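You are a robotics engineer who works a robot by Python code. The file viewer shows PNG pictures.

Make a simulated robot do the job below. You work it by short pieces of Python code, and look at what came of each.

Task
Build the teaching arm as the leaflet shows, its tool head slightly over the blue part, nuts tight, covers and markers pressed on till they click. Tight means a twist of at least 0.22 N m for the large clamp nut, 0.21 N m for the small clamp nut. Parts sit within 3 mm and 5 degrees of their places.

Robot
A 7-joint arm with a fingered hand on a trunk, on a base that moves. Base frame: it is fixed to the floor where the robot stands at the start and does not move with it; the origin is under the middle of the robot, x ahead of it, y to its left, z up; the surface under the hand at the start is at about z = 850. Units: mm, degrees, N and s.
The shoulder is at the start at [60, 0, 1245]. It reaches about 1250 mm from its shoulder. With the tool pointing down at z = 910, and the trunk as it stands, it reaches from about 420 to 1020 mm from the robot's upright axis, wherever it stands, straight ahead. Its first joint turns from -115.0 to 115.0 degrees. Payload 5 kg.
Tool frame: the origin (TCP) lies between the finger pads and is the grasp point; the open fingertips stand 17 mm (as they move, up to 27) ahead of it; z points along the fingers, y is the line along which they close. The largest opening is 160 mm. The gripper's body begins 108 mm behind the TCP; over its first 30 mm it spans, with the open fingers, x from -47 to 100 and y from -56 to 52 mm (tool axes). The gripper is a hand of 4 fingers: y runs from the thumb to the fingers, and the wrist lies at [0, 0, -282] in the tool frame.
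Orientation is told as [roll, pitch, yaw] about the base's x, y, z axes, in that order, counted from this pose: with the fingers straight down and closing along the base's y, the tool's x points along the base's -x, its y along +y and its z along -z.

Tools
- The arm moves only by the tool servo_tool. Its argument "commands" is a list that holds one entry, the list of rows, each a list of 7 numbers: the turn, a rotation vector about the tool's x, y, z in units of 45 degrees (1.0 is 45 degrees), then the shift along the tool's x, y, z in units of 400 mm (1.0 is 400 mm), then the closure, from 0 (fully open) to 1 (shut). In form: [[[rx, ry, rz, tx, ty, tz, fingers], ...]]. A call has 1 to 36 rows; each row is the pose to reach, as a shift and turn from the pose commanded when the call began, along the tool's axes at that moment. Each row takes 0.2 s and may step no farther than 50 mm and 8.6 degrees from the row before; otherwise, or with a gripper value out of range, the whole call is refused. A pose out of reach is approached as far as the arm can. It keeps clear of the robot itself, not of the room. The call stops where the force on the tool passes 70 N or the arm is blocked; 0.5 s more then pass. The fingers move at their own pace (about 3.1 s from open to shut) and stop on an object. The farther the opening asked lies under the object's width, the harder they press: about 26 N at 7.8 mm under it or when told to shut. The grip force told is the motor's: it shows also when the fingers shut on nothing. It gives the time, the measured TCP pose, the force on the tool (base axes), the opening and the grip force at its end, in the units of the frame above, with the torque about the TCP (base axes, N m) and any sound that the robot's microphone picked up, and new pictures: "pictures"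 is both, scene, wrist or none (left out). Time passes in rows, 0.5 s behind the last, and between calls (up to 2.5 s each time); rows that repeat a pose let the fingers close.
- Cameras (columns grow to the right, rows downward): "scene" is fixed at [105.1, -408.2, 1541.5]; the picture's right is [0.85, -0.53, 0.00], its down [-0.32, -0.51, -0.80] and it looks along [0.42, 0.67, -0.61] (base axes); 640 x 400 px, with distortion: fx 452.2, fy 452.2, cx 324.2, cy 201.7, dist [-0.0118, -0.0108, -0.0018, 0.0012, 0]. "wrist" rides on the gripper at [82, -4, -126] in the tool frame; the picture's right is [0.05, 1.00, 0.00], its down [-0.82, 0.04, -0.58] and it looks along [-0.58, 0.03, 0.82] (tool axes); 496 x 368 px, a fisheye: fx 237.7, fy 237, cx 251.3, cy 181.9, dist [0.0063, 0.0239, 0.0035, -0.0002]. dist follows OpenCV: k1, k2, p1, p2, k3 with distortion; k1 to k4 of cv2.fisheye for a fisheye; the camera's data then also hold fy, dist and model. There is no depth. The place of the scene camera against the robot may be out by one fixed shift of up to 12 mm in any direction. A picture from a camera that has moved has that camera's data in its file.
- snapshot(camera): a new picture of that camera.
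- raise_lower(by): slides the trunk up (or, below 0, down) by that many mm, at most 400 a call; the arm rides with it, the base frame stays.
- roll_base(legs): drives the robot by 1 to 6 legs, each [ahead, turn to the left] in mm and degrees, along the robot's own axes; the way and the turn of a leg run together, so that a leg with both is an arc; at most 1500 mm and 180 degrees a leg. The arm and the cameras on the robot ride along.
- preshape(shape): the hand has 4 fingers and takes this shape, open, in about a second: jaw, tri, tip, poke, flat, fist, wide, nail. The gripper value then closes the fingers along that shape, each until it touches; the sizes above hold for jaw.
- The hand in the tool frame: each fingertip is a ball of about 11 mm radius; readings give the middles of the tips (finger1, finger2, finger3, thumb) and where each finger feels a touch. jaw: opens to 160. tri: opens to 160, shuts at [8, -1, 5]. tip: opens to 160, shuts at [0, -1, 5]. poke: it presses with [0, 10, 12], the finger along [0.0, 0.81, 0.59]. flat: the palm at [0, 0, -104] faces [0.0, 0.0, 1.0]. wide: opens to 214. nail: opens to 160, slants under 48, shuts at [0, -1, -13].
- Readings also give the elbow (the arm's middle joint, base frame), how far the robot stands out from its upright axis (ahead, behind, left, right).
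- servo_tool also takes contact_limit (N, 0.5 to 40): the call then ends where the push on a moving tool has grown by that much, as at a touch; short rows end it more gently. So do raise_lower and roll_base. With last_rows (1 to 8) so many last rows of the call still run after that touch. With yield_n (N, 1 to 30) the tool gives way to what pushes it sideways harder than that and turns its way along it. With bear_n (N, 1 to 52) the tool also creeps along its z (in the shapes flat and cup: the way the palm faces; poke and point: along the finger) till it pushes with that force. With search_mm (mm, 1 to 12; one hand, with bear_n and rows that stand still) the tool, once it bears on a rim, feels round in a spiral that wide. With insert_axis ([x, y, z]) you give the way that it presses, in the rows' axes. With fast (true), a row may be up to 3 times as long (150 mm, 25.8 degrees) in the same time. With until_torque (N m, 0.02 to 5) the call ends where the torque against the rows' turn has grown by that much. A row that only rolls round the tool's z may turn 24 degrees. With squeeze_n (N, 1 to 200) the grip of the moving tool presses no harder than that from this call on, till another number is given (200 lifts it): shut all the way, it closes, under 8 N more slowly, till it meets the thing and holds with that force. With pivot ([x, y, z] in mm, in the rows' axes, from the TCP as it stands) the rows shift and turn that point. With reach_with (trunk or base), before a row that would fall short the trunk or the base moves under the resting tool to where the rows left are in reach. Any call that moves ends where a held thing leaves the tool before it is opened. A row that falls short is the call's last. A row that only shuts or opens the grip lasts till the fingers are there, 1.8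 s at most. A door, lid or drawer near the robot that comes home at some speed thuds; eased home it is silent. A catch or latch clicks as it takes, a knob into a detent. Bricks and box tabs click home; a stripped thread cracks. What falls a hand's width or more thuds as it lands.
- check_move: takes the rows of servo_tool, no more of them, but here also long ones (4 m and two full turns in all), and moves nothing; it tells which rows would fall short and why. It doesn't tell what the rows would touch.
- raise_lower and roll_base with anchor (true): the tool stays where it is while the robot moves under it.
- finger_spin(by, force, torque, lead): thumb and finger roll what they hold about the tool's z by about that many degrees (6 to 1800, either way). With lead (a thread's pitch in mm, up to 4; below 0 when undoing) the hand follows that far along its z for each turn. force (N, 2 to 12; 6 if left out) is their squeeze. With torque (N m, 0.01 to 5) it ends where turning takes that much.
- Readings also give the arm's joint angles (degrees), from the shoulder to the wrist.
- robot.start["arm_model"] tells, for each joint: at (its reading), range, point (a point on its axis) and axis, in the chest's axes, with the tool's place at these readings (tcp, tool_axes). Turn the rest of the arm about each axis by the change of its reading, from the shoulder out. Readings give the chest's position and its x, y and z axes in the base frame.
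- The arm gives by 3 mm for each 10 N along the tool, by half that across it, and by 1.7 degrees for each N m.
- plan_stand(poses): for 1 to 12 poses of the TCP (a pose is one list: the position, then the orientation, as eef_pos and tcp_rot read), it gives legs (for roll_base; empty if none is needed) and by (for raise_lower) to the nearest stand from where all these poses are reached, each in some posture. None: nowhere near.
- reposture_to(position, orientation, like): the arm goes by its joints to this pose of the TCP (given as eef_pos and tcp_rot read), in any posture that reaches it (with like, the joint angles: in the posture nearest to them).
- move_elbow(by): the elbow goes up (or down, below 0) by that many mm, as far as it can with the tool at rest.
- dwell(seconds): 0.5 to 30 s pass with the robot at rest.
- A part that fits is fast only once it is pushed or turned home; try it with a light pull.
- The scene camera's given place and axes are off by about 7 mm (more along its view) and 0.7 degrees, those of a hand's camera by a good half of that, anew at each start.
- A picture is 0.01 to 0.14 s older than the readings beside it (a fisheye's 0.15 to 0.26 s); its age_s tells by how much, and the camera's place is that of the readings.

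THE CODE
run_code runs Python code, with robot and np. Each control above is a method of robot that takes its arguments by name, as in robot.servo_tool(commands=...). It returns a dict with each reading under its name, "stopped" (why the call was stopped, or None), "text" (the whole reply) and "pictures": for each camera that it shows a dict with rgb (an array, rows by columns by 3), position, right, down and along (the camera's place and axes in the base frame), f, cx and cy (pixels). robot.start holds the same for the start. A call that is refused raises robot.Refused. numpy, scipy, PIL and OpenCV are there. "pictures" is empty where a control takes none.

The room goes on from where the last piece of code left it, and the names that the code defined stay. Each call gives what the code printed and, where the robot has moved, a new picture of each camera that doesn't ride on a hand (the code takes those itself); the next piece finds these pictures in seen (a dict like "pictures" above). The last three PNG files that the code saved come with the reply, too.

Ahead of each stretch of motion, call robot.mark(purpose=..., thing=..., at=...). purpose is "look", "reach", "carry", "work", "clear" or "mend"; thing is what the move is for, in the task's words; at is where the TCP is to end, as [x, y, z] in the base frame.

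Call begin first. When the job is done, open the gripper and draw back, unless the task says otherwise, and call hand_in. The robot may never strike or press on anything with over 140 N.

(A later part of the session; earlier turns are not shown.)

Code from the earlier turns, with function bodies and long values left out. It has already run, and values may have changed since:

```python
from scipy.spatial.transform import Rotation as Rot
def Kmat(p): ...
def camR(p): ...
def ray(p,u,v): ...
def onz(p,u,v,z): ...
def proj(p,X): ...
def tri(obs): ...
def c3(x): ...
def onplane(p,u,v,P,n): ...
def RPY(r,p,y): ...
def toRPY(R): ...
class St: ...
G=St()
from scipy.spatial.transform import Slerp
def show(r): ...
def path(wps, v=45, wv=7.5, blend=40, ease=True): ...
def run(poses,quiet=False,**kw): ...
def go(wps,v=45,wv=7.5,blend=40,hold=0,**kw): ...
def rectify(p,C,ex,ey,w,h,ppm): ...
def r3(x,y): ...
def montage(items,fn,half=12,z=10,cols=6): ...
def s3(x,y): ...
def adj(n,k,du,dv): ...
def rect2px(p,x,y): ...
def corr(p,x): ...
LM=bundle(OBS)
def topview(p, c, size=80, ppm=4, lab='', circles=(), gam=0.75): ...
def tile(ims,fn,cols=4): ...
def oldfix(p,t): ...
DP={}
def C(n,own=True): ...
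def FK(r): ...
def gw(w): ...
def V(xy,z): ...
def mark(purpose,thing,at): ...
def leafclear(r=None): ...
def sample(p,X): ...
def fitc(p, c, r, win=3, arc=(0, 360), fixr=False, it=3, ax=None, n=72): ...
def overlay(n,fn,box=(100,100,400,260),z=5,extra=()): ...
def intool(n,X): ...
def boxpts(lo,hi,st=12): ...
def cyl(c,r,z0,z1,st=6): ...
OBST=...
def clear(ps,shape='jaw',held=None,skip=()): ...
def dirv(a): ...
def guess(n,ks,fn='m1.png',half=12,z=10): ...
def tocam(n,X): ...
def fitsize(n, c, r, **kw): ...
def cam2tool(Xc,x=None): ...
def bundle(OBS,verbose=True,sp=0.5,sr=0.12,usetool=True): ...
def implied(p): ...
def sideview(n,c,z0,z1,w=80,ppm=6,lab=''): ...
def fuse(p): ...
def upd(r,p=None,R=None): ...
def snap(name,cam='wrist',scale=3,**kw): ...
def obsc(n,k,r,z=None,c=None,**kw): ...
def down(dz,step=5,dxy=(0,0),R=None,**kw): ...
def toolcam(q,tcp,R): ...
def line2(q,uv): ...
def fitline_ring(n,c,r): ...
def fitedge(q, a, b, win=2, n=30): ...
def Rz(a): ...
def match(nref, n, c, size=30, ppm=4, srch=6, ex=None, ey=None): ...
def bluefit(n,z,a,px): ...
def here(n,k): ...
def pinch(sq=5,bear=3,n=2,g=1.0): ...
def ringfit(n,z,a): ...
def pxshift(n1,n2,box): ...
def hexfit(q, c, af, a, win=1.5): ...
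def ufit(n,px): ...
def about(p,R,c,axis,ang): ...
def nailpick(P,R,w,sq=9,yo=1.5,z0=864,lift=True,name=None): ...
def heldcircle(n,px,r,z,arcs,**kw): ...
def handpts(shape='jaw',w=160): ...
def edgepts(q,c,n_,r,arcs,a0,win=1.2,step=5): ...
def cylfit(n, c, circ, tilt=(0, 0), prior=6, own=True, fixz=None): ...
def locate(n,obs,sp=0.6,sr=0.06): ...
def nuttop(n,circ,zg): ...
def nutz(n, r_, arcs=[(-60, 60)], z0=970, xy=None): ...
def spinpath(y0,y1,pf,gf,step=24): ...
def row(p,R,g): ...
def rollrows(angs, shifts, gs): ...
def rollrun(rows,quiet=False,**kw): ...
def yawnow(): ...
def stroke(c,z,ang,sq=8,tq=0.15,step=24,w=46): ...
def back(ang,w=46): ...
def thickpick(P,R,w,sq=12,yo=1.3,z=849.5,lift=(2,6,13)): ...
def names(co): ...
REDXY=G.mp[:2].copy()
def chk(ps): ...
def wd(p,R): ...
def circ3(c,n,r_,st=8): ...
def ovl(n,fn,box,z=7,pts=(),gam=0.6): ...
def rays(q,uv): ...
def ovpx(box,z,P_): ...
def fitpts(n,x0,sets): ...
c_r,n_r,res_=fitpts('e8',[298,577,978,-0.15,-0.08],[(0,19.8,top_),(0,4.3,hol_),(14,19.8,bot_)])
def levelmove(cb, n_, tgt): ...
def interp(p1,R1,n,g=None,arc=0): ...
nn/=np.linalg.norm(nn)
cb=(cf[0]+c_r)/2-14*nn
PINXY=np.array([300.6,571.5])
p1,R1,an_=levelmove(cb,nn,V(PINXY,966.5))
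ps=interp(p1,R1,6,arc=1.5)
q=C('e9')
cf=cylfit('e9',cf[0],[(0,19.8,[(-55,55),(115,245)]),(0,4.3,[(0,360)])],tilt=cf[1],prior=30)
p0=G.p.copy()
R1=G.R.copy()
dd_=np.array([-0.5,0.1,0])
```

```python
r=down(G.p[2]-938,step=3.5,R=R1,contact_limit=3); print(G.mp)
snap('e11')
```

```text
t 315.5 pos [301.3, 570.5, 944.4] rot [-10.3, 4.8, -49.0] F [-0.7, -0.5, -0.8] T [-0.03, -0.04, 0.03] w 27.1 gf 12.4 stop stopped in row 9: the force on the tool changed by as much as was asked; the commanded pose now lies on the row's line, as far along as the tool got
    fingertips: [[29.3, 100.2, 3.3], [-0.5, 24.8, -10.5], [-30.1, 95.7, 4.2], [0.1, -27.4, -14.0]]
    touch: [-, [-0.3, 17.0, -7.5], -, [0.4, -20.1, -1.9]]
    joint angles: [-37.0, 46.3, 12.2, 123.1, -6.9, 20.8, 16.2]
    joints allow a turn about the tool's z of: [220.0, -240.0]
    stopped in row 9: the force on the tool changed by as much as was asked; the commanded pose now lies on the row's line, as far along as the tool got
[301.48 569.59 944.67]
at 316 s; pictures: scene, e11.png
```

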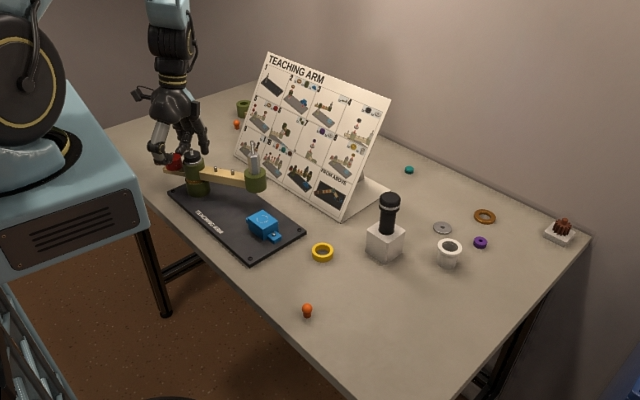

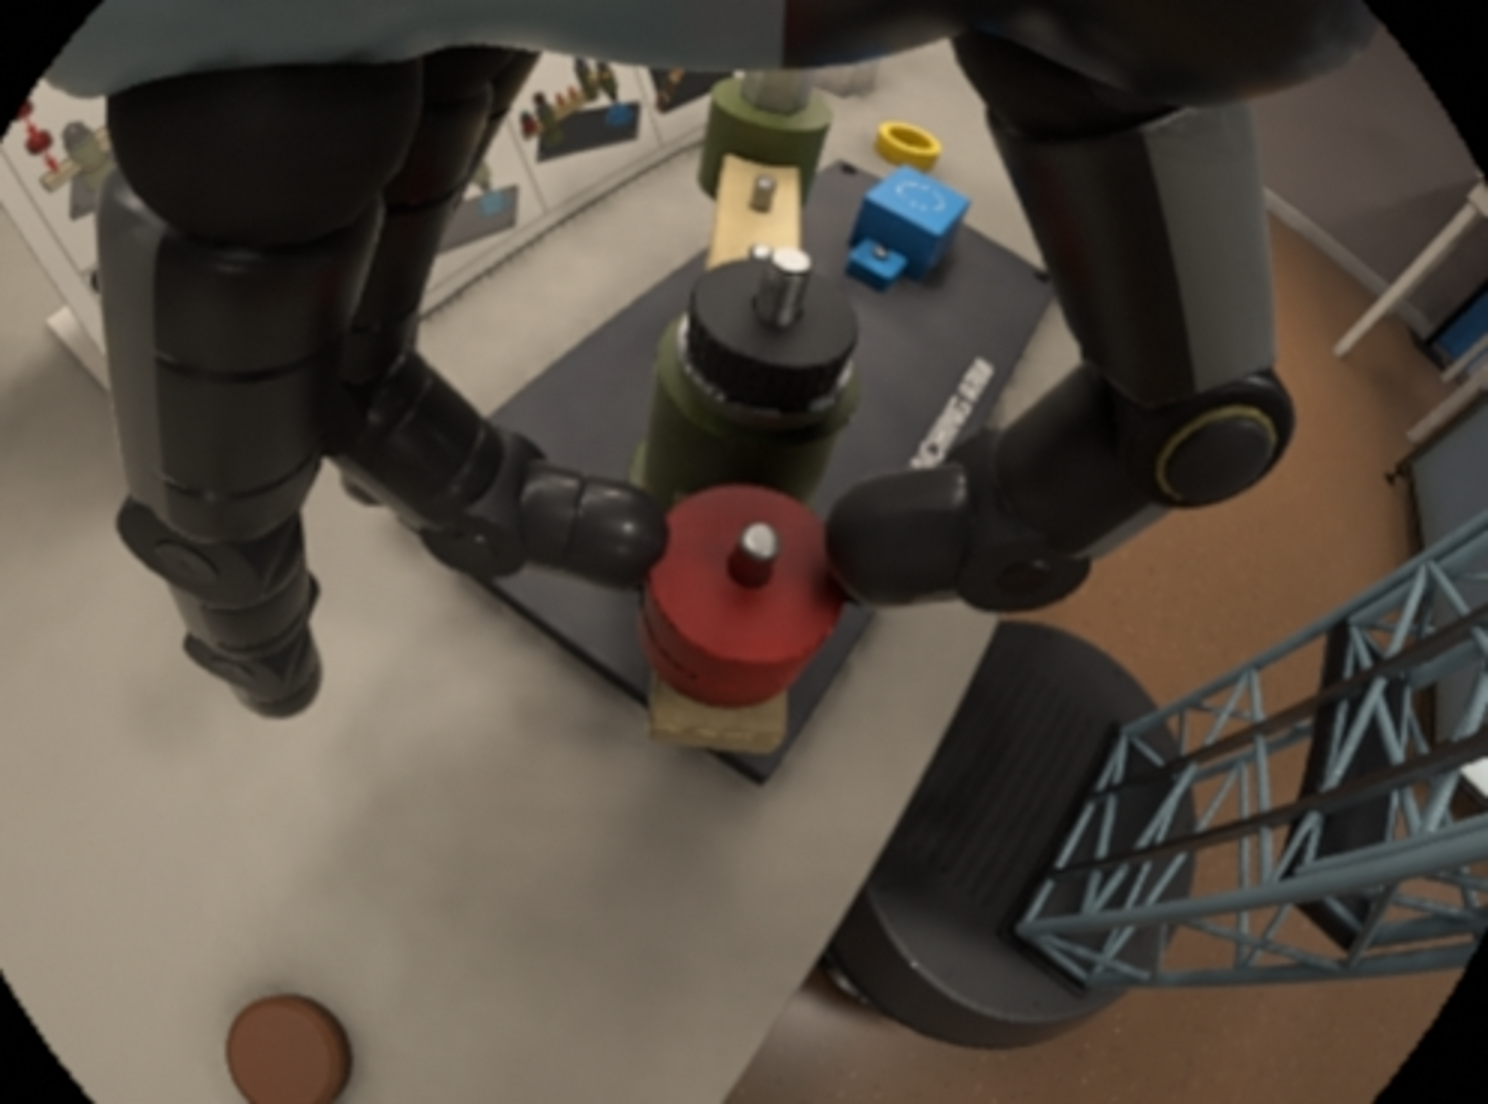

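```python
OBST.pop('red2',None); OBST['reds']=cyl(PINXY,20,922,951)
print({k:(np.round(O.min(0)),np.round(O.max(0))) for k,O in OBST.items()})
PF=LM['ringF']; RF=RPY(0,0,-15); p0=G.p.copy(); R1=G.R.copy()
wps=[(p0+[0,0,50],R1,gw(56)),(V((305,560),1045),RPY(0,0,-48),gw(56)),(V((365,440),1074),RPY(0,0,-42),gw(56)),(V((455,200),1074),RPY(0,0,-30),gw(56)),(V((600,60),1060),RPY(0,0,-20),gw(56)),(V((820,75),975),RF,gw(56)),(V(PF[:2],890),RF,gw(56))]
ps=path(wps,v=48,wv=7,blend=70)
print(len(ps),clear(ps[2:],'nail'),[round(wd(a,b)) for a,b,_ in ps]); chk(ps+[(V(PF[:2],850),RF,gw(50))])
print(clear([(V(PF[:2],850),RF,gw(50))],'nail'))
```

```text
{'leaflet': (array([476., 250., 858.]), array([ 715.,  693., 1120.])), 'post': (array([309., 503., 866.]), array([363., 557., 985.])), 'tool': (array([571.,  90., 851.]), array([644., 163., 998.])), 'white': (array([671.,   4., 856.]), array([721.,  54., 902.])), 'wall': (array([808., -46., 860.]), array([1035., 1072., 1490.])), 'blue': (array([383., 280., 864.]), array([436., 342., 897.])), 'link': (array([277., 419., 910.]), array([436., 594., 962.])), 'epost': (array([417., 385., 910.]), array([ 467.,  435., 1034.])), 'fore': (array([592., 751., 851.]), array([663., 907., 895.])), 'or1': (array([547., 798., 851.]), array([567., 817., 881.])), 'or2': (array([369.,  54., 851.]), array([389.,  73., 881.])), 'yellow': (array([465., 163., 851.]), array([511., 209., 867.])), 'brown': (array([279., 716., 851.]), array([313., 749., 865.])), 'plate': (array([269., 230., 858.]), array([491., 601., 864.])), 'reds': (array([281., 552., 922.]), array([321., 592., 951.]))}
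24 {'leaflet': 65, 'post': 44, 'tool': 37, 'white': 76, 'wall': 20, 'link': 61, 'epost': 23, 'reds': 69} [530, 510, 474, 450, 434, 420, 410, 404, 402, 406, 418, 441, 472, 507, 546, 589, 632, 675, 718, 760, 801, 836, 862, 872]
every row is in reach
fingertips at the last pose, as now bent (base frame): [[883.0, 196.0, 847.0], [892.0, 115.0, 861.0], [939.0, 175.0, 846.0], [878.0, 64.0, 864.0]]
{'white': 96, 'wall': 20}
at 316 s; pictures: scene
```

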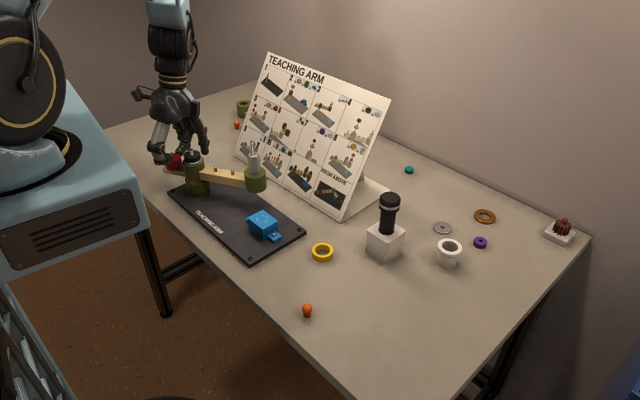

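```python
mark('clear','second red weight',p0+[0,0,50])
RF=RPY(0,0,-3)
r=run([(p0,R1,gw(56))]*3+[(p0+[0,0,12],R1,gw(56))],quiet=True); print(r['grip_width'],r['touch'] if 'touch' in r else None)
mark('reach','brass ring',V(PF[:2],850))
wps=[(p0+[0,0,55],R1,gw(56)),(V((305,560),1045),RPY(0,0,-48),gw(56)),(V((365,440),1074),RPY(0,0,-40),gw(56)),(V((455,200),1074),RPY(0,0,-26),gw(56)),(V((600,55),1060),RPY(0,0,-14),gw(56)),(V((820,75),975),RF,gw(56)),(V(PF[:2],888),RF,gw(56))]
ps=path(wps,v=48,wv=7,blend=70); print(clear(ps[2:],'nail'))
r=run(ps+[ps[-1]]*2); snap('f1')
```

```text
55.6 None
{'leaflet': 68, 'post': 46, 'tool': 33, 'white': 81, 'wall': 44, 'link': 69, 'epost': 23, 'reds': 76}
t 323.9 pos [886.4, 91.9, 886.5] rot [0.2, 0.2, -3.1] F [0.1, -0.3, -0.2] T [-0.02, -0.02, 0.01] w 55.6 gf 0.0 stop None
    mean force: [0.74, -0.05, -0.21]
    fingertips: [[30.5, 125.4, -14.8], [0.4, 39.1, -6.0], [-29.4, 125.1, -15.8], [0.4, -40.6, -8.3]]
    joint angles: [14.0, 72.9, 7.6, 60.5, -9.8, 47.3, -87.3]
    joints allow a turn about the tool's z of: [290.0, -100.0]
at 324 s; pictures: scene, f1.png
```

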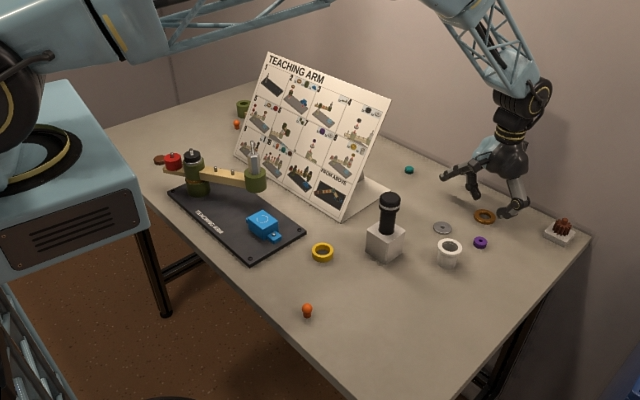

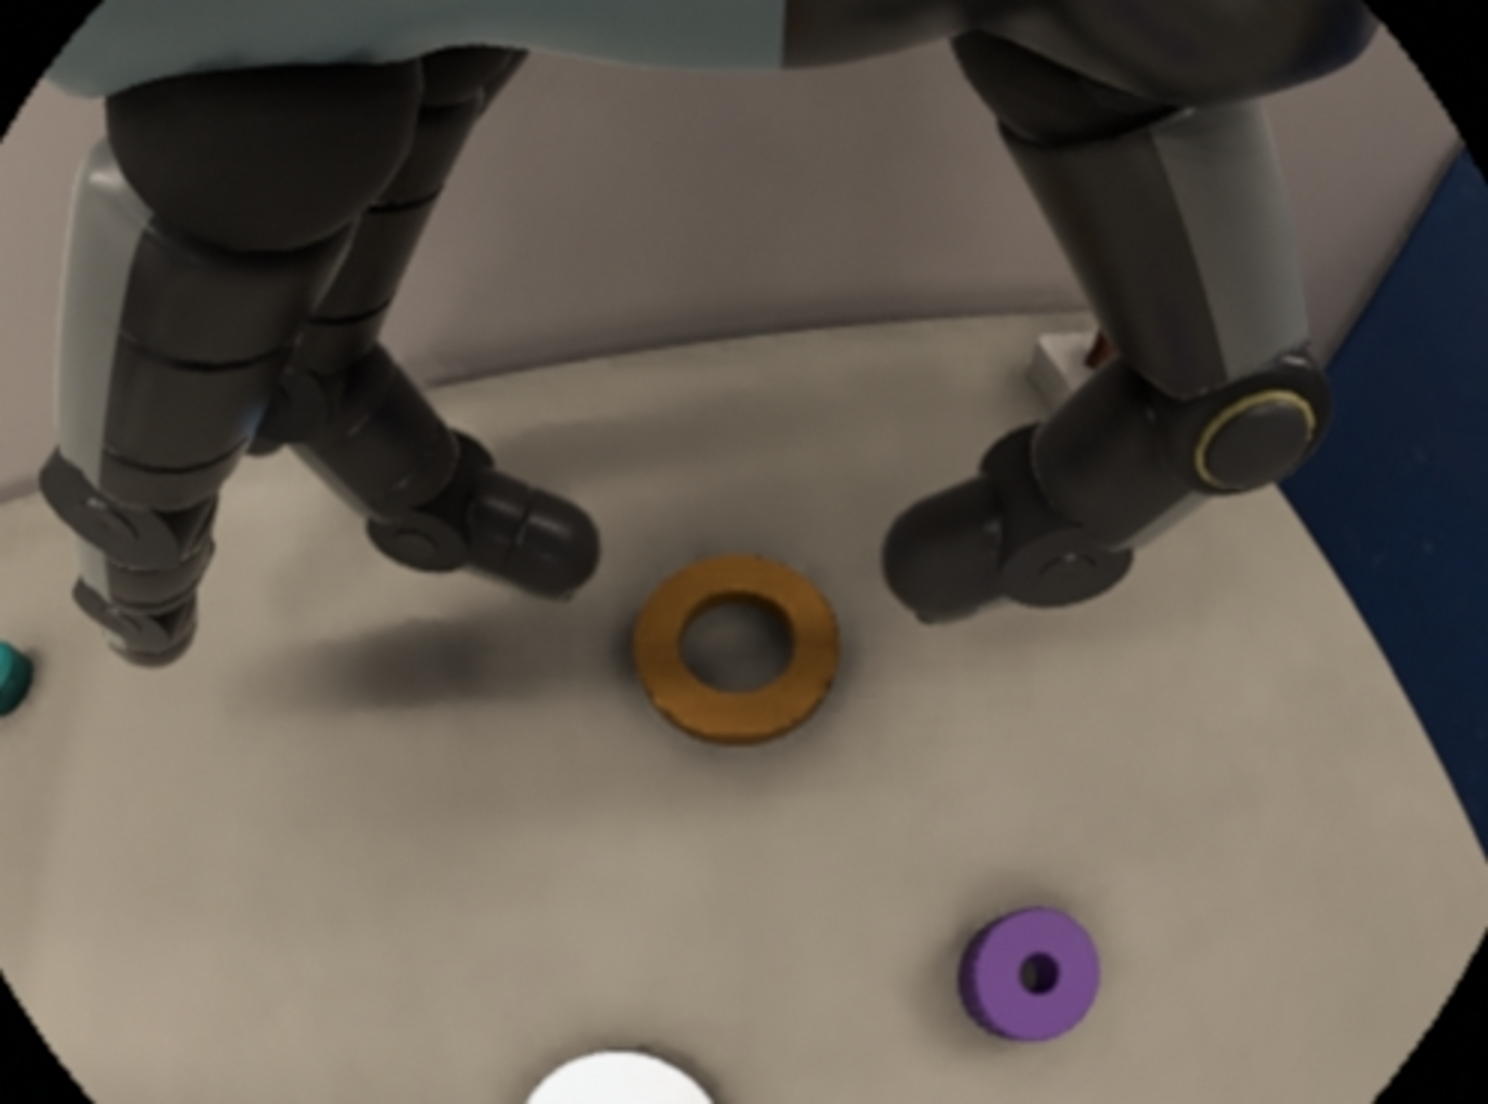

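```python
q=C('f1'); a1=fitc(q,PF,14.4,win=2); a2=fitc(q,a1[0],24.6,win=1.5,arc=[(-100,100)]); print(a1,a2,intool('f1',a1[0]))
pp=fitc(q,LM['purple'],13,win=2); print('purple',pp,fitc(q,pp[0],4,win=1.5))
Pc=(a1[0]+a2[0])/2
r=nailpick(Pc[:2],RF,50,sq=9.5,yo=1.3); snap('f2')
```

```text
(array([886.65,  91.86, 858.3 ]), 14.17, 0.12) (array([886.67,  91.79, 858.3 ]), 25.14, 0.16) [-0.69  0.78 28.5 ]
purple (array([804.33,  31.1 , 863.68]), 13.86, 0.12) (array([804.41,  31.22, 863.68]), 4.35, 0.01)
touch [888.44  92.92 851.04] True
t 328.9 pos [887.7, 92.4, 850.7] rot [0.2, 0.1, -2.5] F [-0.7, -0.2, 2.9] T [-0.03, 0.01, 0.02] w 49.8 gf 0.0 stop None
    mean force: [0.14, 0.25, 2.09]
    fingertips: [[30.6, 121.8, -12.4], [0.3, 36.1, -9.8], [-30.0, 124.3, -14.1], [0.1, -37.3, -12.3]]
    touch: [-, [-1.7, 29.7, 1.0], -, [-2.0, -29.6, 2.0]]
    joint angles: [13.7, 76.5, 7.7, 57.9, -10.2, 46.4, -87.6]
    joints allow a turn about the tool's z of: [290.0, -100.0]
t 330.0 pos [887.9, 94.0, 849.0] rot [0.2, 0.2, -2.5] F [-0.3, 0.2, 2.9] T [0.23, -0.04, 0.03] w 44.8 gf 4.9 stop None
    mean force: [-0.1, 0.04, 1.96]
    fingertips: [[30.2, 119.4, -10.5], [-0.3, 30.0, -12.1], [-29.8, 117.4, -8.7], [-0.6, -36.5, -12.7]]
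    touch: [[29.8, 118.8, 0.0], [2.1, 22.1, -8.6], [-30.0, 117.9, 0.0], [-1.6, -26.1, -9.7]]
    joint angles: [13.8, 76.6, 7.8, 57.7, -10.1, 46.4, -87.8]
    joints allow a turn about the tool's z of: [290.0, -100.0]
t 333.2 pos [888.2, 94.2, 867.8] rot [-0.1, -0.2, -3.1] F [0.2, 0.2, -1.2] T [0.02, -0.02, 0.01] w 35.9 gf 9.3 stop None
    fingertips: [[30.4, 107.6, -1.1], [-0.1, 28.5, -12.5], [-29.9, 95.5, 3.5], [-0.4, -32.9, -13.9]]
    touch: [-, [5.5, 22.1, -2.2], -, [-6.5, -25.2, -1.6]]
    joint angles: [13.6, 74.8, 7.5, 59.3, -10.2, 46.5, -86.9]
    joints allow a turn about the tool's z of: [290.0, -100.0]
at 333 s; pictures: scene, f2.png
```

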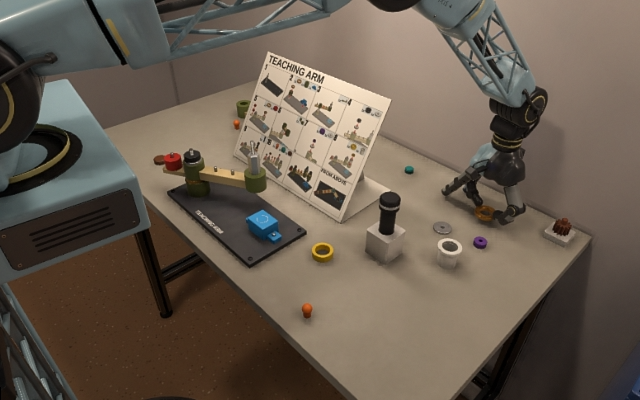

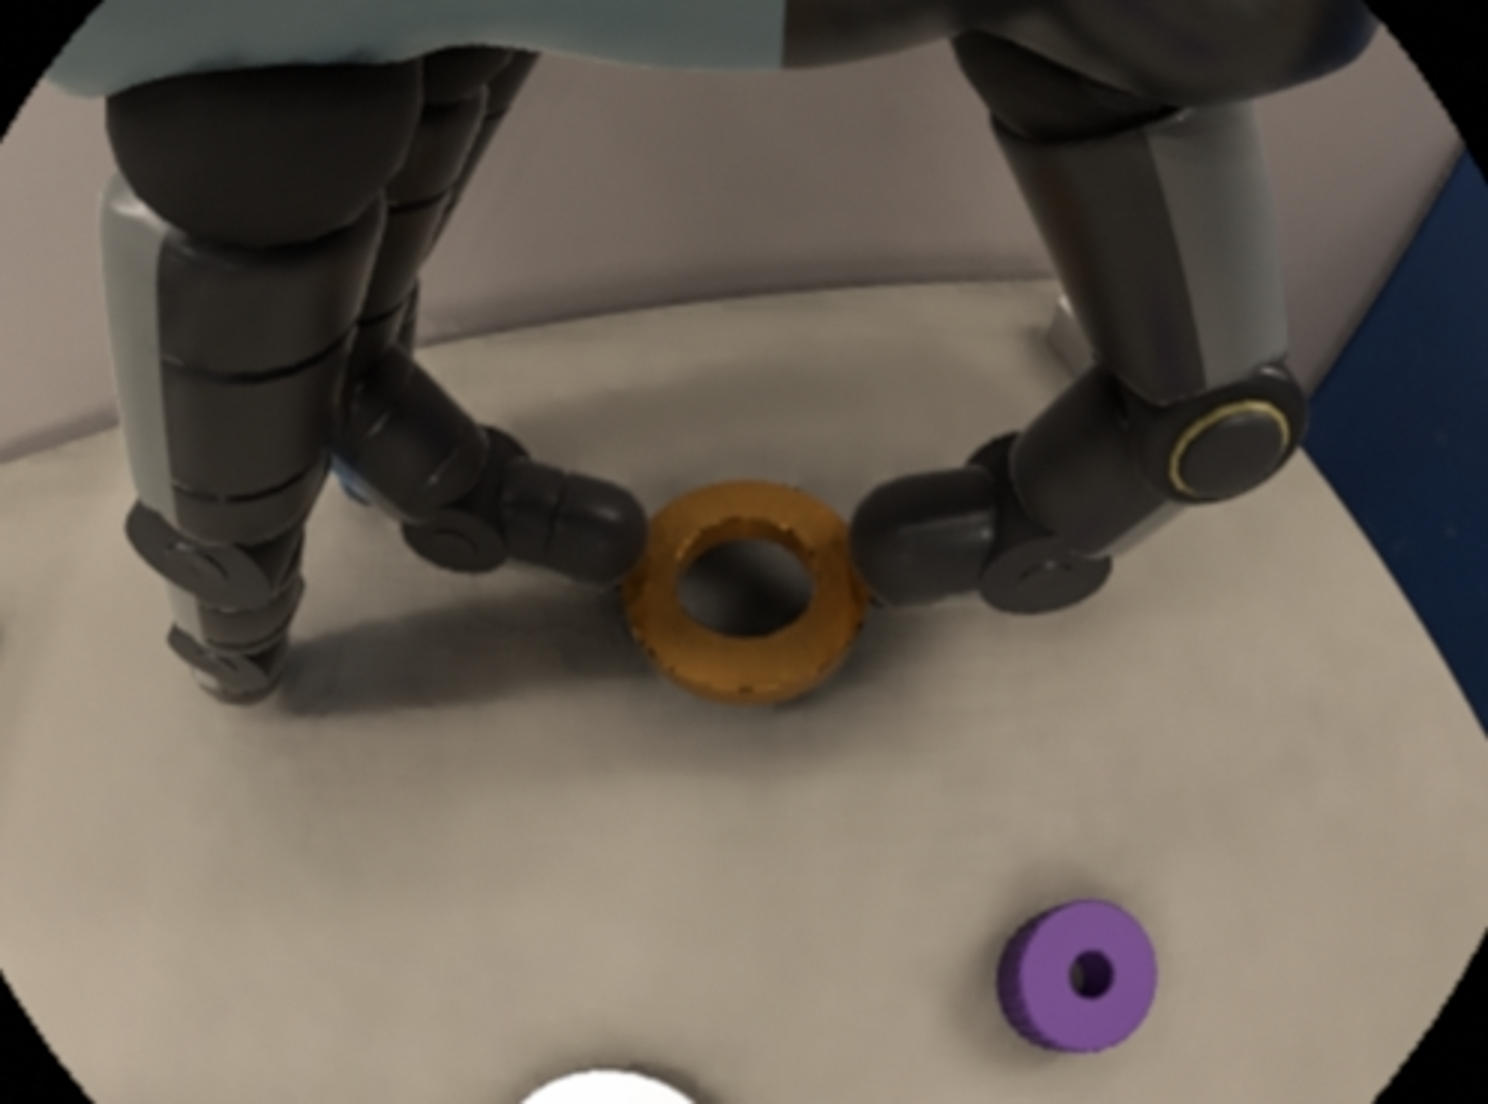

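```python
LM['purple']=np.array([804.4,31.2,863.7]); LM.pop('ringF')
q=C('f2'); cf=cylfit('f2',onz(q,*r3(746,578),870.5),[(0,24.9,[(-60,60)]),(0,14.3,[(110,250)]),(7,24.9,[(125,235)]),(7,14.3,[(-55,55)])],prior=10); print(cf,intool('f2',cf[0]))
ringT=intool('f2',cf[0])
locate('e6',{'sc2':r3(532,643),'sc3':r3(858,296),'sc4':r3(1041,373),'pin1':r3(886,383),'post':r3(754,487),'or1':r3(86,702),'tailpin':r3(741,689),'yellow':r3(915,252)})
q=C('e6'); print(onz(q,*r3(765,371),945.5),onz(q,*r3(759,442),945.5))
EP0=np.array([441.5,409.5])
for n_ in ['e6','e2','e8','e9','e11']:
    if n_ in DP: print(n_,fitc(C(n_),V(EP0,953),25,win=3,arc=[(20,110),(150,245)]),fitc(C(n_),V(EP0,953),25,win=3,arc=[(20,110),(150,245)],fixr=True))
tile([sideview(n_,EP0,900,1045,w=70,ppm=5) for n_ in ['e6','e2','e9','e0s']],'sv.png')
```

```text
(array([884.79,  92.38, 872.53]), array([-2.8 ,  0.13]), array([0.  , 0.05, 1.  ]), 0.12) [ 2.88 -0.94 -5.29]
DP [ 0.06 -0.66  0.65  0.02 -0.02 -0.04] {'sc2': np.float64(0.4), 'sc3': np.float64(0.4), 'sc4': np.float64(0.4), 'pin1': np.float64(0.4), 'post': np.float64(0.4), 'or1': np.float64(0.5), 'tailpin': np.float64(0.8), 'yellow': np.float64(0.1)}
[402.56 452.52 945.5 ] [374.32 486.13 945.5 ]
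e6 (array([440.74, 408.54, 953.  ]), 24.9, 0.18) (array([440.76, 408.41, 953.  ]), 25.0, 0.21)
e2 (array([440.51, 408.78, 953.  ]), 25.2, 0.2) (array([440.32, 408.88, 953.  ]), 25.0, 0.27)
e8 (array([441.21, 408.81, 953.  ]), 25.52, 0.23) (array([440.62, 408.91, 953.  ]), 25.0, 0.27)
e9 (array([440.87, 408.66, 953.  ]), 25.11, 0.18) (array([440.83, 408.79, 953.  ]), 25.0, 0.17)
Traceback (most recent call last):
  File "code118", line 9, in <module>
    tile([sideview(n_,EP0,900,1045,w=70,ppm=5) for n_ in ['e6','e2','e9','e0s']],'sv.png')
          ~~~~~~~~^^^^^^^^^^^^^^^^^^^^^^^^^^^^
  File "code23", line 13, in sideview
    q=C(n); d=np.array(c,float)-q['position']; d[2]=0; d/=np.linalg.norm(d); ex=np.array([d[1],-d[0],0])
              ~~~~~~~~~~~~~~~~~^~~~~~~~~~~~~~
ValueError: operands could not be broadcast together with shapes (2,) (3,)
at 333 s; pictures: none, as the robot has not moved
```

```python
EP=np.array([440.7,408.7]); print(np.degrees(np.arctan2(*(EP-LM['post'][:2])[::-1])),np.linalg.norm(EP-LM['post'][:2]))
tile([sideview(n_,V(EP,950),900,1045,w=70,ppm=5) for n_ in ['e6','e2','e9','e0s']],'sv.png')
RE=RPY(0,0,-18); p0=G.p.copy()
HE=V(EP,1046)-RE@np.array([2.3,-1,0])
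wps=[(V((870,88),915),RF,1.),(V((790,70),1000),RF,1.),(V((600,55),1055),RPY(0,0,-8),1.),(V((470,170),1068),RPY(0,0,-14),1.),(V((442,370),1066),RE,1.),(HE,RE,1.)]
ps=path(wps,v=40,wv=7,blend=70); print(len(ps),clear(ps,'nail',held=cyl((2,-1),25,-5,3)),[round(wd(a,b)) for a,b,_ in ps]); chk(ps)
print(clear([(V(HE[:2],z),RE,gw(50)) for z in (1000,980,957)],'nail'))
```

```text
-49.237503567002854 159.9875175999782
21 {'leaflet': 70, 'post': 109, 'tool': 41, 'white': 100, 'wall': 50, 'link': 110, 'epost': 9} [867, 842, 814, 784, 750, 714, 677, 640, 603, 565, 529, 496, 466, 444, 432, 430, 434, 441, 452, 465, 471]
every row is in reach
fingertips at the last pose, as now bent (base frame): [[449.0, 523.0, 1045.0], [453.0, 437.0, 1057.0], [502.0, 492.0, 1040.0], [434.0, 380.0, 1059.0]]
{'leaflet': 34, 'post': 71, 'blue': 43, 'link': 8, 'epost': 1, 'plate': 76}
at 333 s; pictures: scene, sv.png
```

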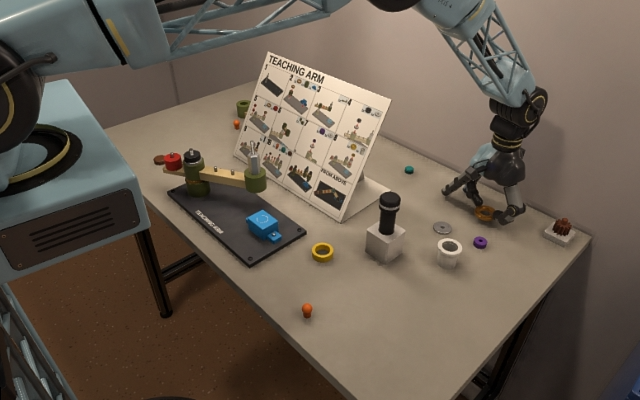

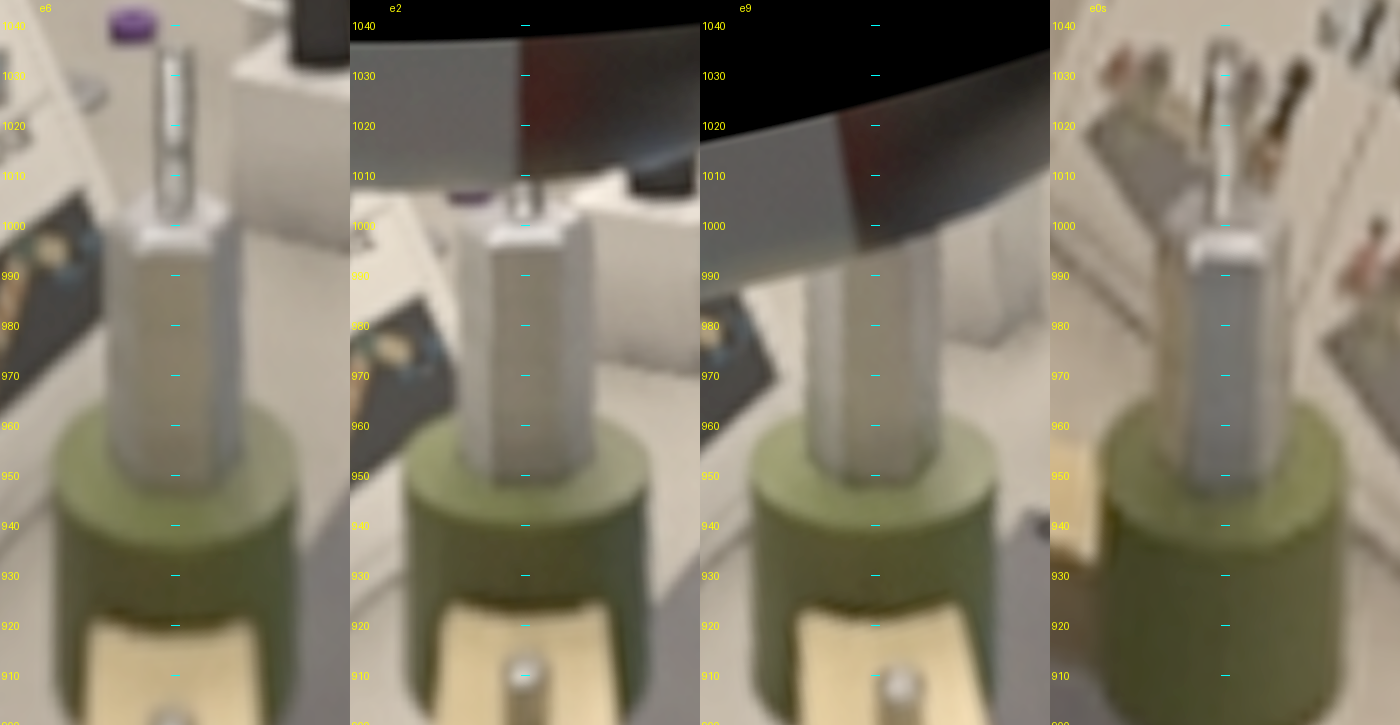

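```python
OBST['epost']=np.r_[cyl(EP,25,910,953),cyl(EP,14,953,1003),cyl(EP,4,1003,1035)]
mark('carry','brass ring',V(EP,957))
HE=V(EP,1011)-RE@np.array([2.0,-1,0])
wps=[(V((870,88),915),RF,1.),(V((790,70),1000),RF,1.),(V((600,55),1055),RPY(0,0,-8),1.),(V((470,170),1068),RPY(0,0,-14),1.),(V(HE[:2],1072),RE,1.)]
ps=path(wps,v=38,wv=7,blend=70)
ps=ps[:-2]+[(V(HE[:2]+[0,-12],1066),RE,1.),(V(HE[:2]+[0,-2],1056),RE,1.),(V(HE[:2],1042),RE,1.),(V(HE[:2],1028),RE,1.),(V(HE[:2],1017),RE,1.),(HE,RE,1.)]
print([np.round(a) for a,b,_ in ps[-9:]]); print(clear(ps,'nail'))
r=run(ps+[ps[-1]]*2); snap('f3')
```

```text
[array([ 456.,  295., 1070.]), array([ 452.,  332., 1071.]), array([ 447.,  369., 1071.]), array([ 443.,  397., 1066.]), array([ 443.,  407., 1056.]), array([ 443.,  409., 1042.]), array([ 443.,  409., 1028.]), array([ 443.,  409., 1017.]), array([ 443.,  409., 1011.])]
{'leaflet': 61, 'post': 88, 'tool': 43, 'white': 102, 'wall': 49, 'blue': 114, 'link': 77, 'epost': 2}
t 338.9 pos [444.4, 410.7, 1009.6] rot [-0.1, 0.0, -18.0] F [-0.2, 0.0, -1.8] T [0.03, 0.01, 0.01] w 35.9 gf 9.4 stop None
    mean force: [-0.07, 0.29, -1.29]
    fingertips: [[30.4, 107.6, -1.1], [-0.1, 28.5, -12.5], [-29.9, 95.5, 3.5], [-0.4, -32.9, -13.9]]
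    touch: [-, [4.1, 22.2, -2.0], -, [-5.6, -23.7, -2.1]]
    joint angles: [-24.4, 35.0, 1.3, 131.4, -3.1, 13.6, -38.9]
    joints allow a turn about the tool's z of: [280.0, -200.0]
at 339 s; pictures: scene, f3.png
```

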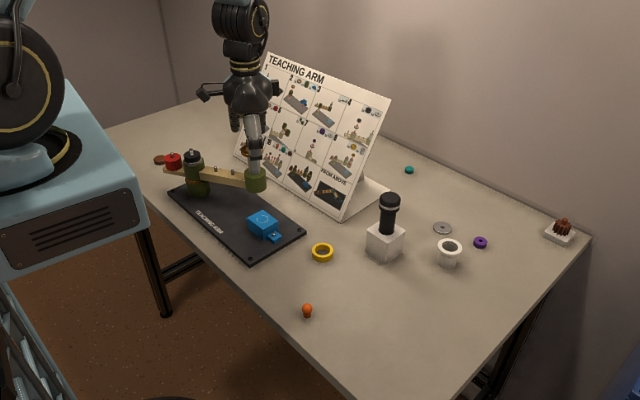

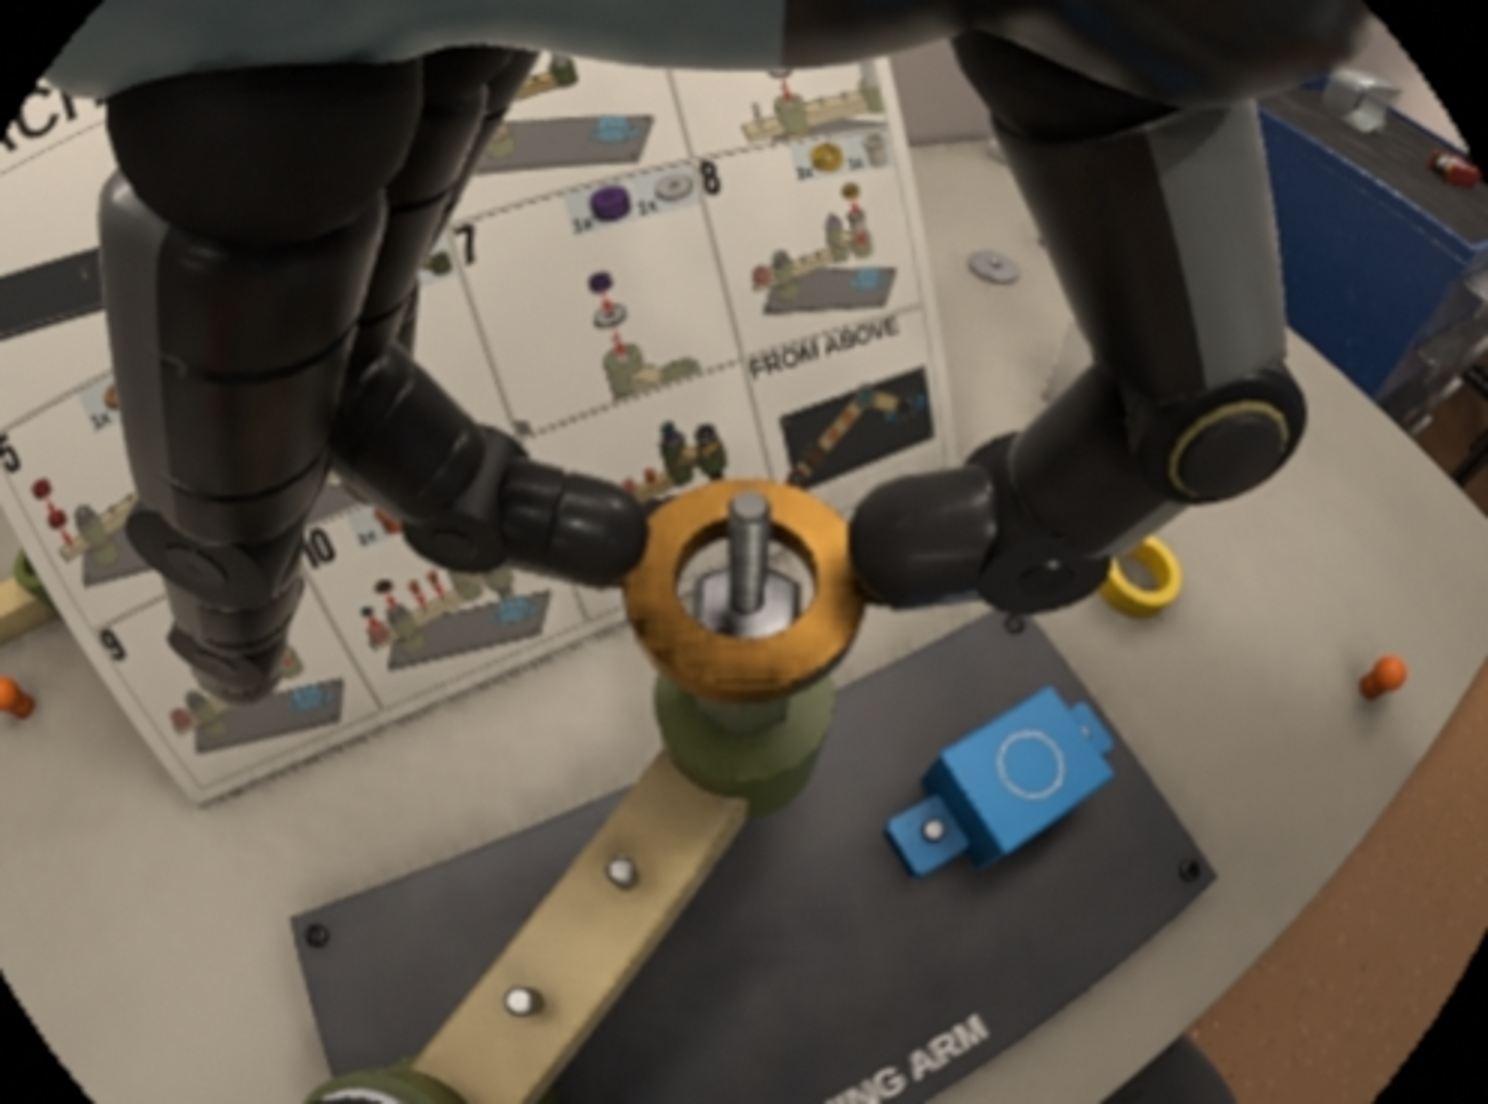

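```python
LM['pinA']=np.array([374.3,486.1,945.5]); LM['pinB']=np.array([402.7,452.6,945.5])
locate('f3',{'sc2':r3(317,935),'sc3':r3(1015,624),'sc4':r3(1189,870),'pin1':r3(933,830),'pin2':r3(1088,733),'or2':r3(1389,673),'pinA':r3(518,1001),'pinB':r3(620,870),'washR':r3(994,265)})
q=C('f3'); print(G.mp)
cf=cylfit('f3',onz(q,*r3(746,578),1013.5),[(0,24.9,[(-60,-15),(15,60)]),(0,14.3,[(110,160),(200,250)]),(7,24.9,[(125,235)]),(7,14.3,[(-55,-20),(20,55)])],prior=10); print(cf,intool('f3',cf[0]),cf[0]-7*cf[2])
print('stud top',onz(q,*r3(749,506),1034.5),'hub',fitc(q,V(EP,953),25,win=2,arc=[(70,150),(230,270)],fixr=True))
bl=fitc(q,onz(q,*r3(1030,765),897),11,win=2); print('blue',bl)
def hexpts(c,af,a): 
    vs=[np.array(c)+dirv(a+30+60*k)*af/np.sqrt(3) for k in range(7)]; return np.concatenate([np.linspace(vs[k],vs[k+1],8) for k in range(6)])
ovl('f3','ov.png',(185,90,310,215),8,[np.r_[circ3(cf[0],cf[2],24.9),circ3(cf[0],cf[2],14.3)],np.r_[circ3(cf[0]-7*cf[2],cf[2],24.9),circ3(cf[0]-7*cf[2],cf[2],14.3)],hexpts(V(EP,1000),24,-49.2),circ3(V(EP,1034.5),[0,0,1],3.5,20),circ3(V(EP,1003),[0,0,1],3.5,20),circ3(V(EP,953),[0,0,1],25)])
```

```text
DP [-1.03 -0.61 -0.29 -0.01  0.04 -0.06] {'sc2': np.float64(0.8), 'sc3': np.float64(0.5), 'sc4': np.float64(0.3), 'pin1': np.float64(0.6), 'pin2': np.float64(2.6), 'or2': np.float64(0.2), 'pinA': np.float64(0.4), 'pinB': np.float64(1.4), 'washR': np.float64(0.3)}
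[ 443.85  411.63 1010.36]
(array([ 441.21,  410.65, 1013.64]), array([-0.33, -3.98]), array([-0.06,  0.03,  1.  ]), 0.1) [ 2.22 -1.75 -3.28] [ 441.66  410.46 1006.66]
stud top [ 441.77  410.08 1034.5 ] hub (array([440.92, 410.  , 953.  ]), 25.0, 0.39)
blue (array([409.12, 310.02, 897.  ]), 10.99, 0.11)
at 339 s; pictures: ov.png
```

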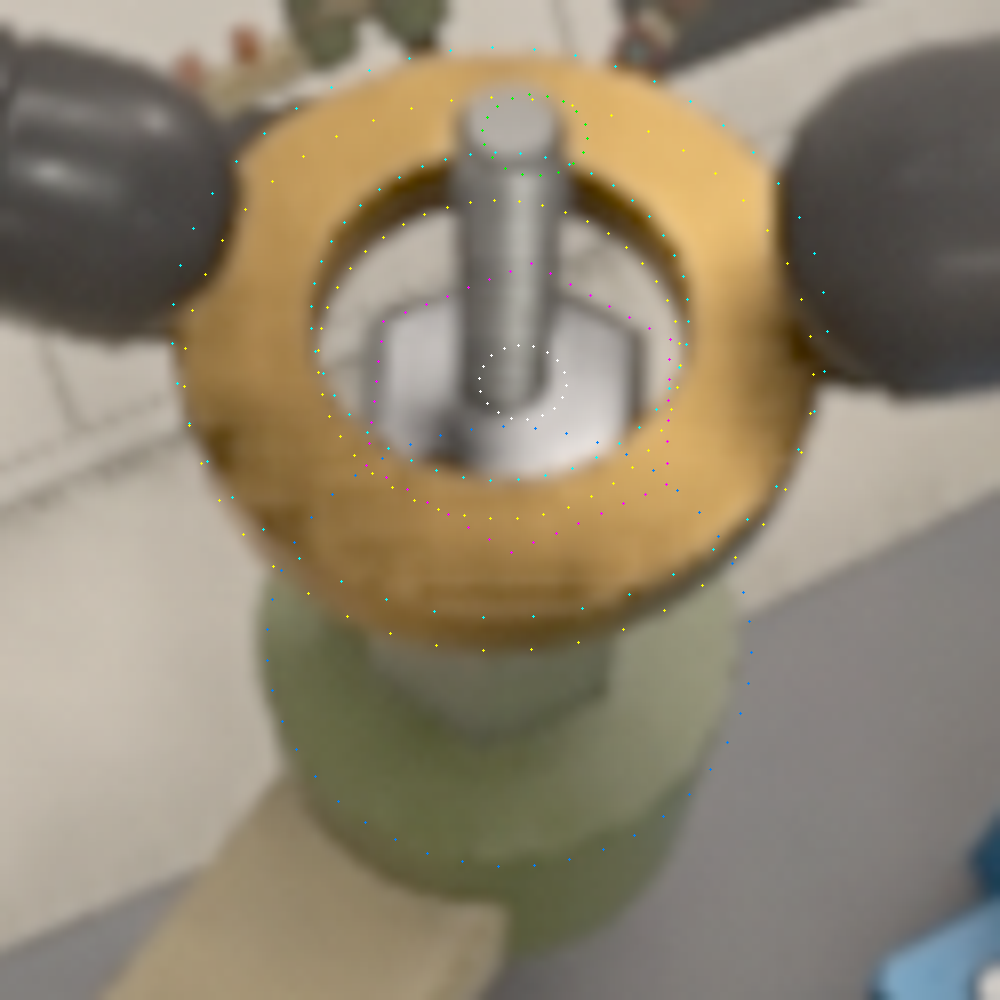

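```python
p0=G.p.copy(); T1=p0[:2]+[-0.3,-0.4]
rows=[(V(T1,z),RE,1.) for z in (1008.5,1006.5,1004.5,1002.5,1000,997,993,988,983,978,973,968,964,961,958.5,956,954,952)]
r=run(rows,contact_limit=2.5); print(G.mp); snap('f4')
```

```text
t 341.0 pos [445.3, 408.6, 997.4] rot [0.0, 0.0, -18.0] F [-0.3, 0.2, -1.7] T [0.02, 0.01, 0.04] w 35.9 gf 9.5 stop stopped in row 8: the force on the tool changed by as much as was asked; the commanded pose now lies on the row's line, as far along as the tool got
    fingertips: [[30.4, 107.6, -1.1], [-0.1, 28.5, -12.5], [-29.9, 95.5, 3.5], [-0.4, -32.9, -13.9]]
    touch: [-, [-0.2, 21.8, -1.6], -, [2.0, -23.5, -0.9]]
    joint angles: [-24.4, 36.7, 1.2, 131.2, -3.4, 12.1, -38.9]
    joints allow a turn about the tool's z of: [280.0, -200.0]
    stopped in row 8: the force on the tool changed by as much as was asked; the commanded pose now lies on the row's line, as far along as the tool got
[444.84 409.56 997.28]
at 341 s; pictures: scene, f4.png
```

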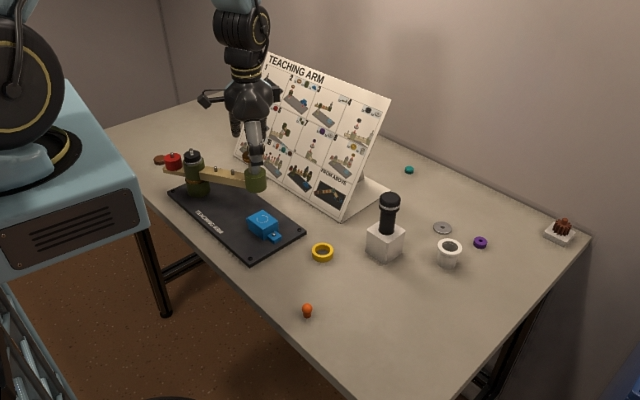

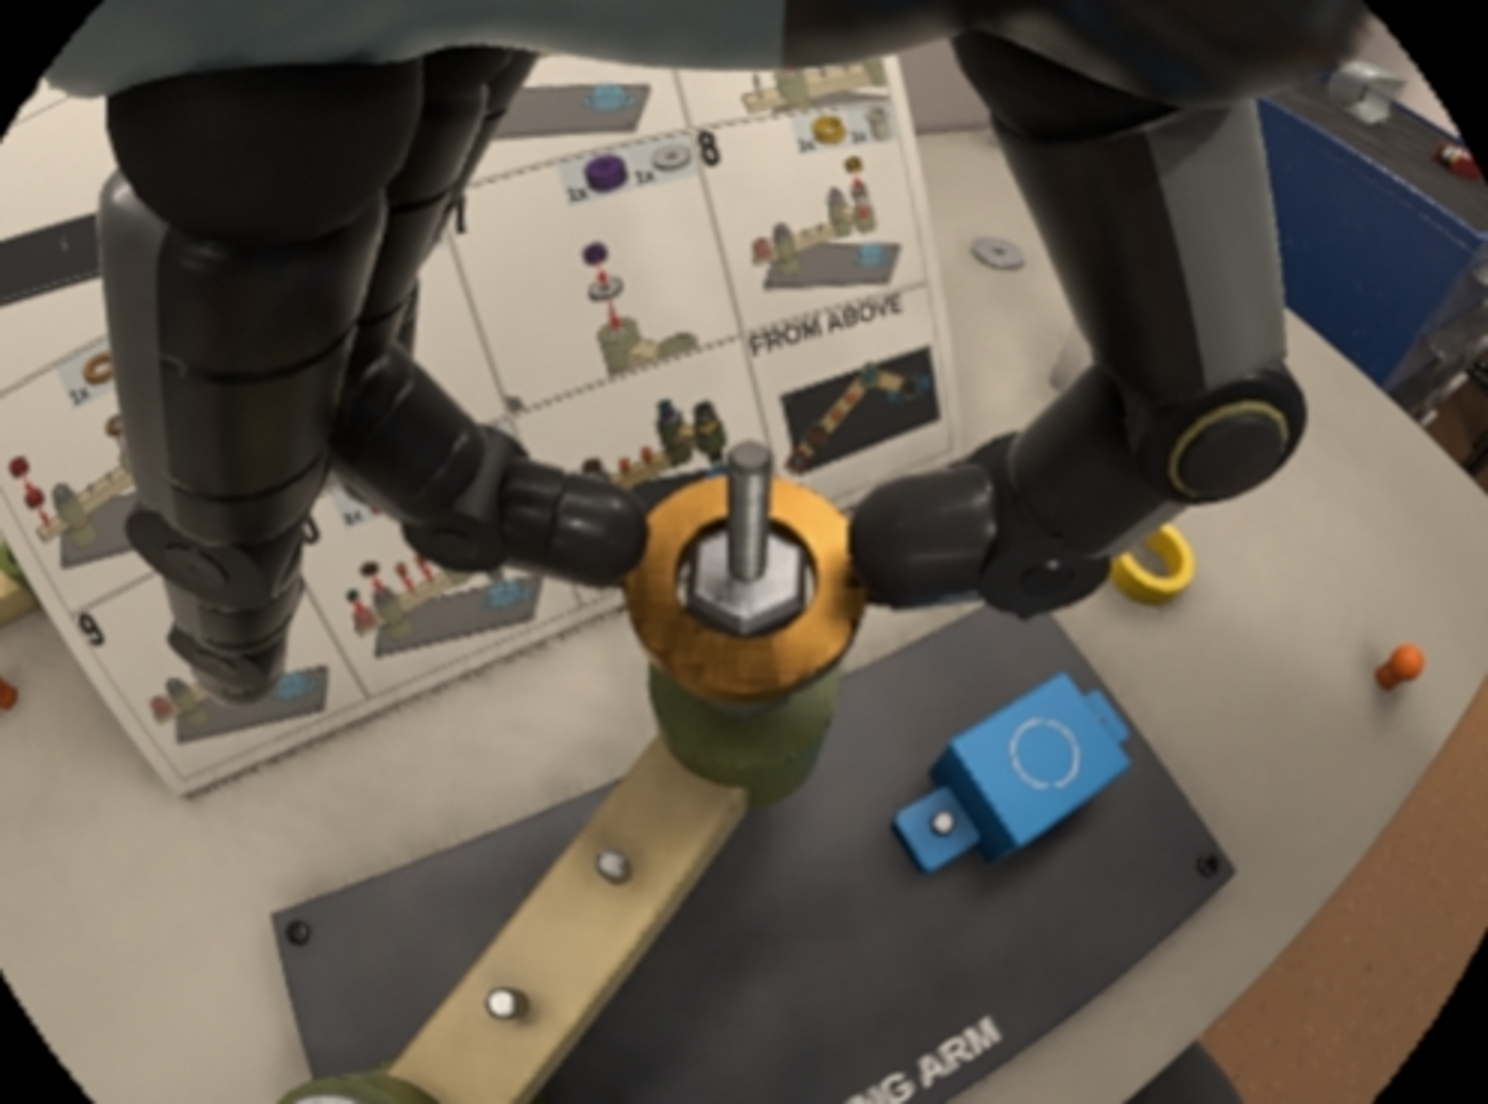

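```python
T1=G.p[:2].copy()+[0,0.3]
rows=[(V(T1,z),RE,1.) for z in (995,992,988,983,978,973,968,964,961,958.5,956,954,952)]
r=run(rows,contact_limit=4); print(G.mp); snap('f5')
```

```text
t 342.2 pos [445.4, 410.1, 995.0] rot [-0.1, 0.0, -18.1] F [0.6, -1.6, 0.4] T [-0.01, 0.03, -0.01] w 35.8 gf 9.5 stop stopped in row 3: the force on the tool changed by as much as was asked; the commanded pose now lies on the row's line, as far along as the tool got
    fingertips: [[30.4, 107.6, -1.1], [-0.1, 28.5, -12.5], [-29.9, 95.5, 3.5], [-0.4, -32.9, -13.9]]
    touch: [-, [0.1, 22.3, -2.9], -, [1.9, -23.4, -1.0]]
    joint angles: [-24.4, 37.1, 1.1, 131.2, -3.3, 11.8, -38.6]
    joints allow a turn about the tool's z of: [280.0, -200.0]
    stopped in row 3: the force on the tool changed by as much as was asked; the commanded pose now lies on the row's line, as far along as the tool got
[444.74 409.75 994.38]
at 342 s; pictures: scene, f5.png
```

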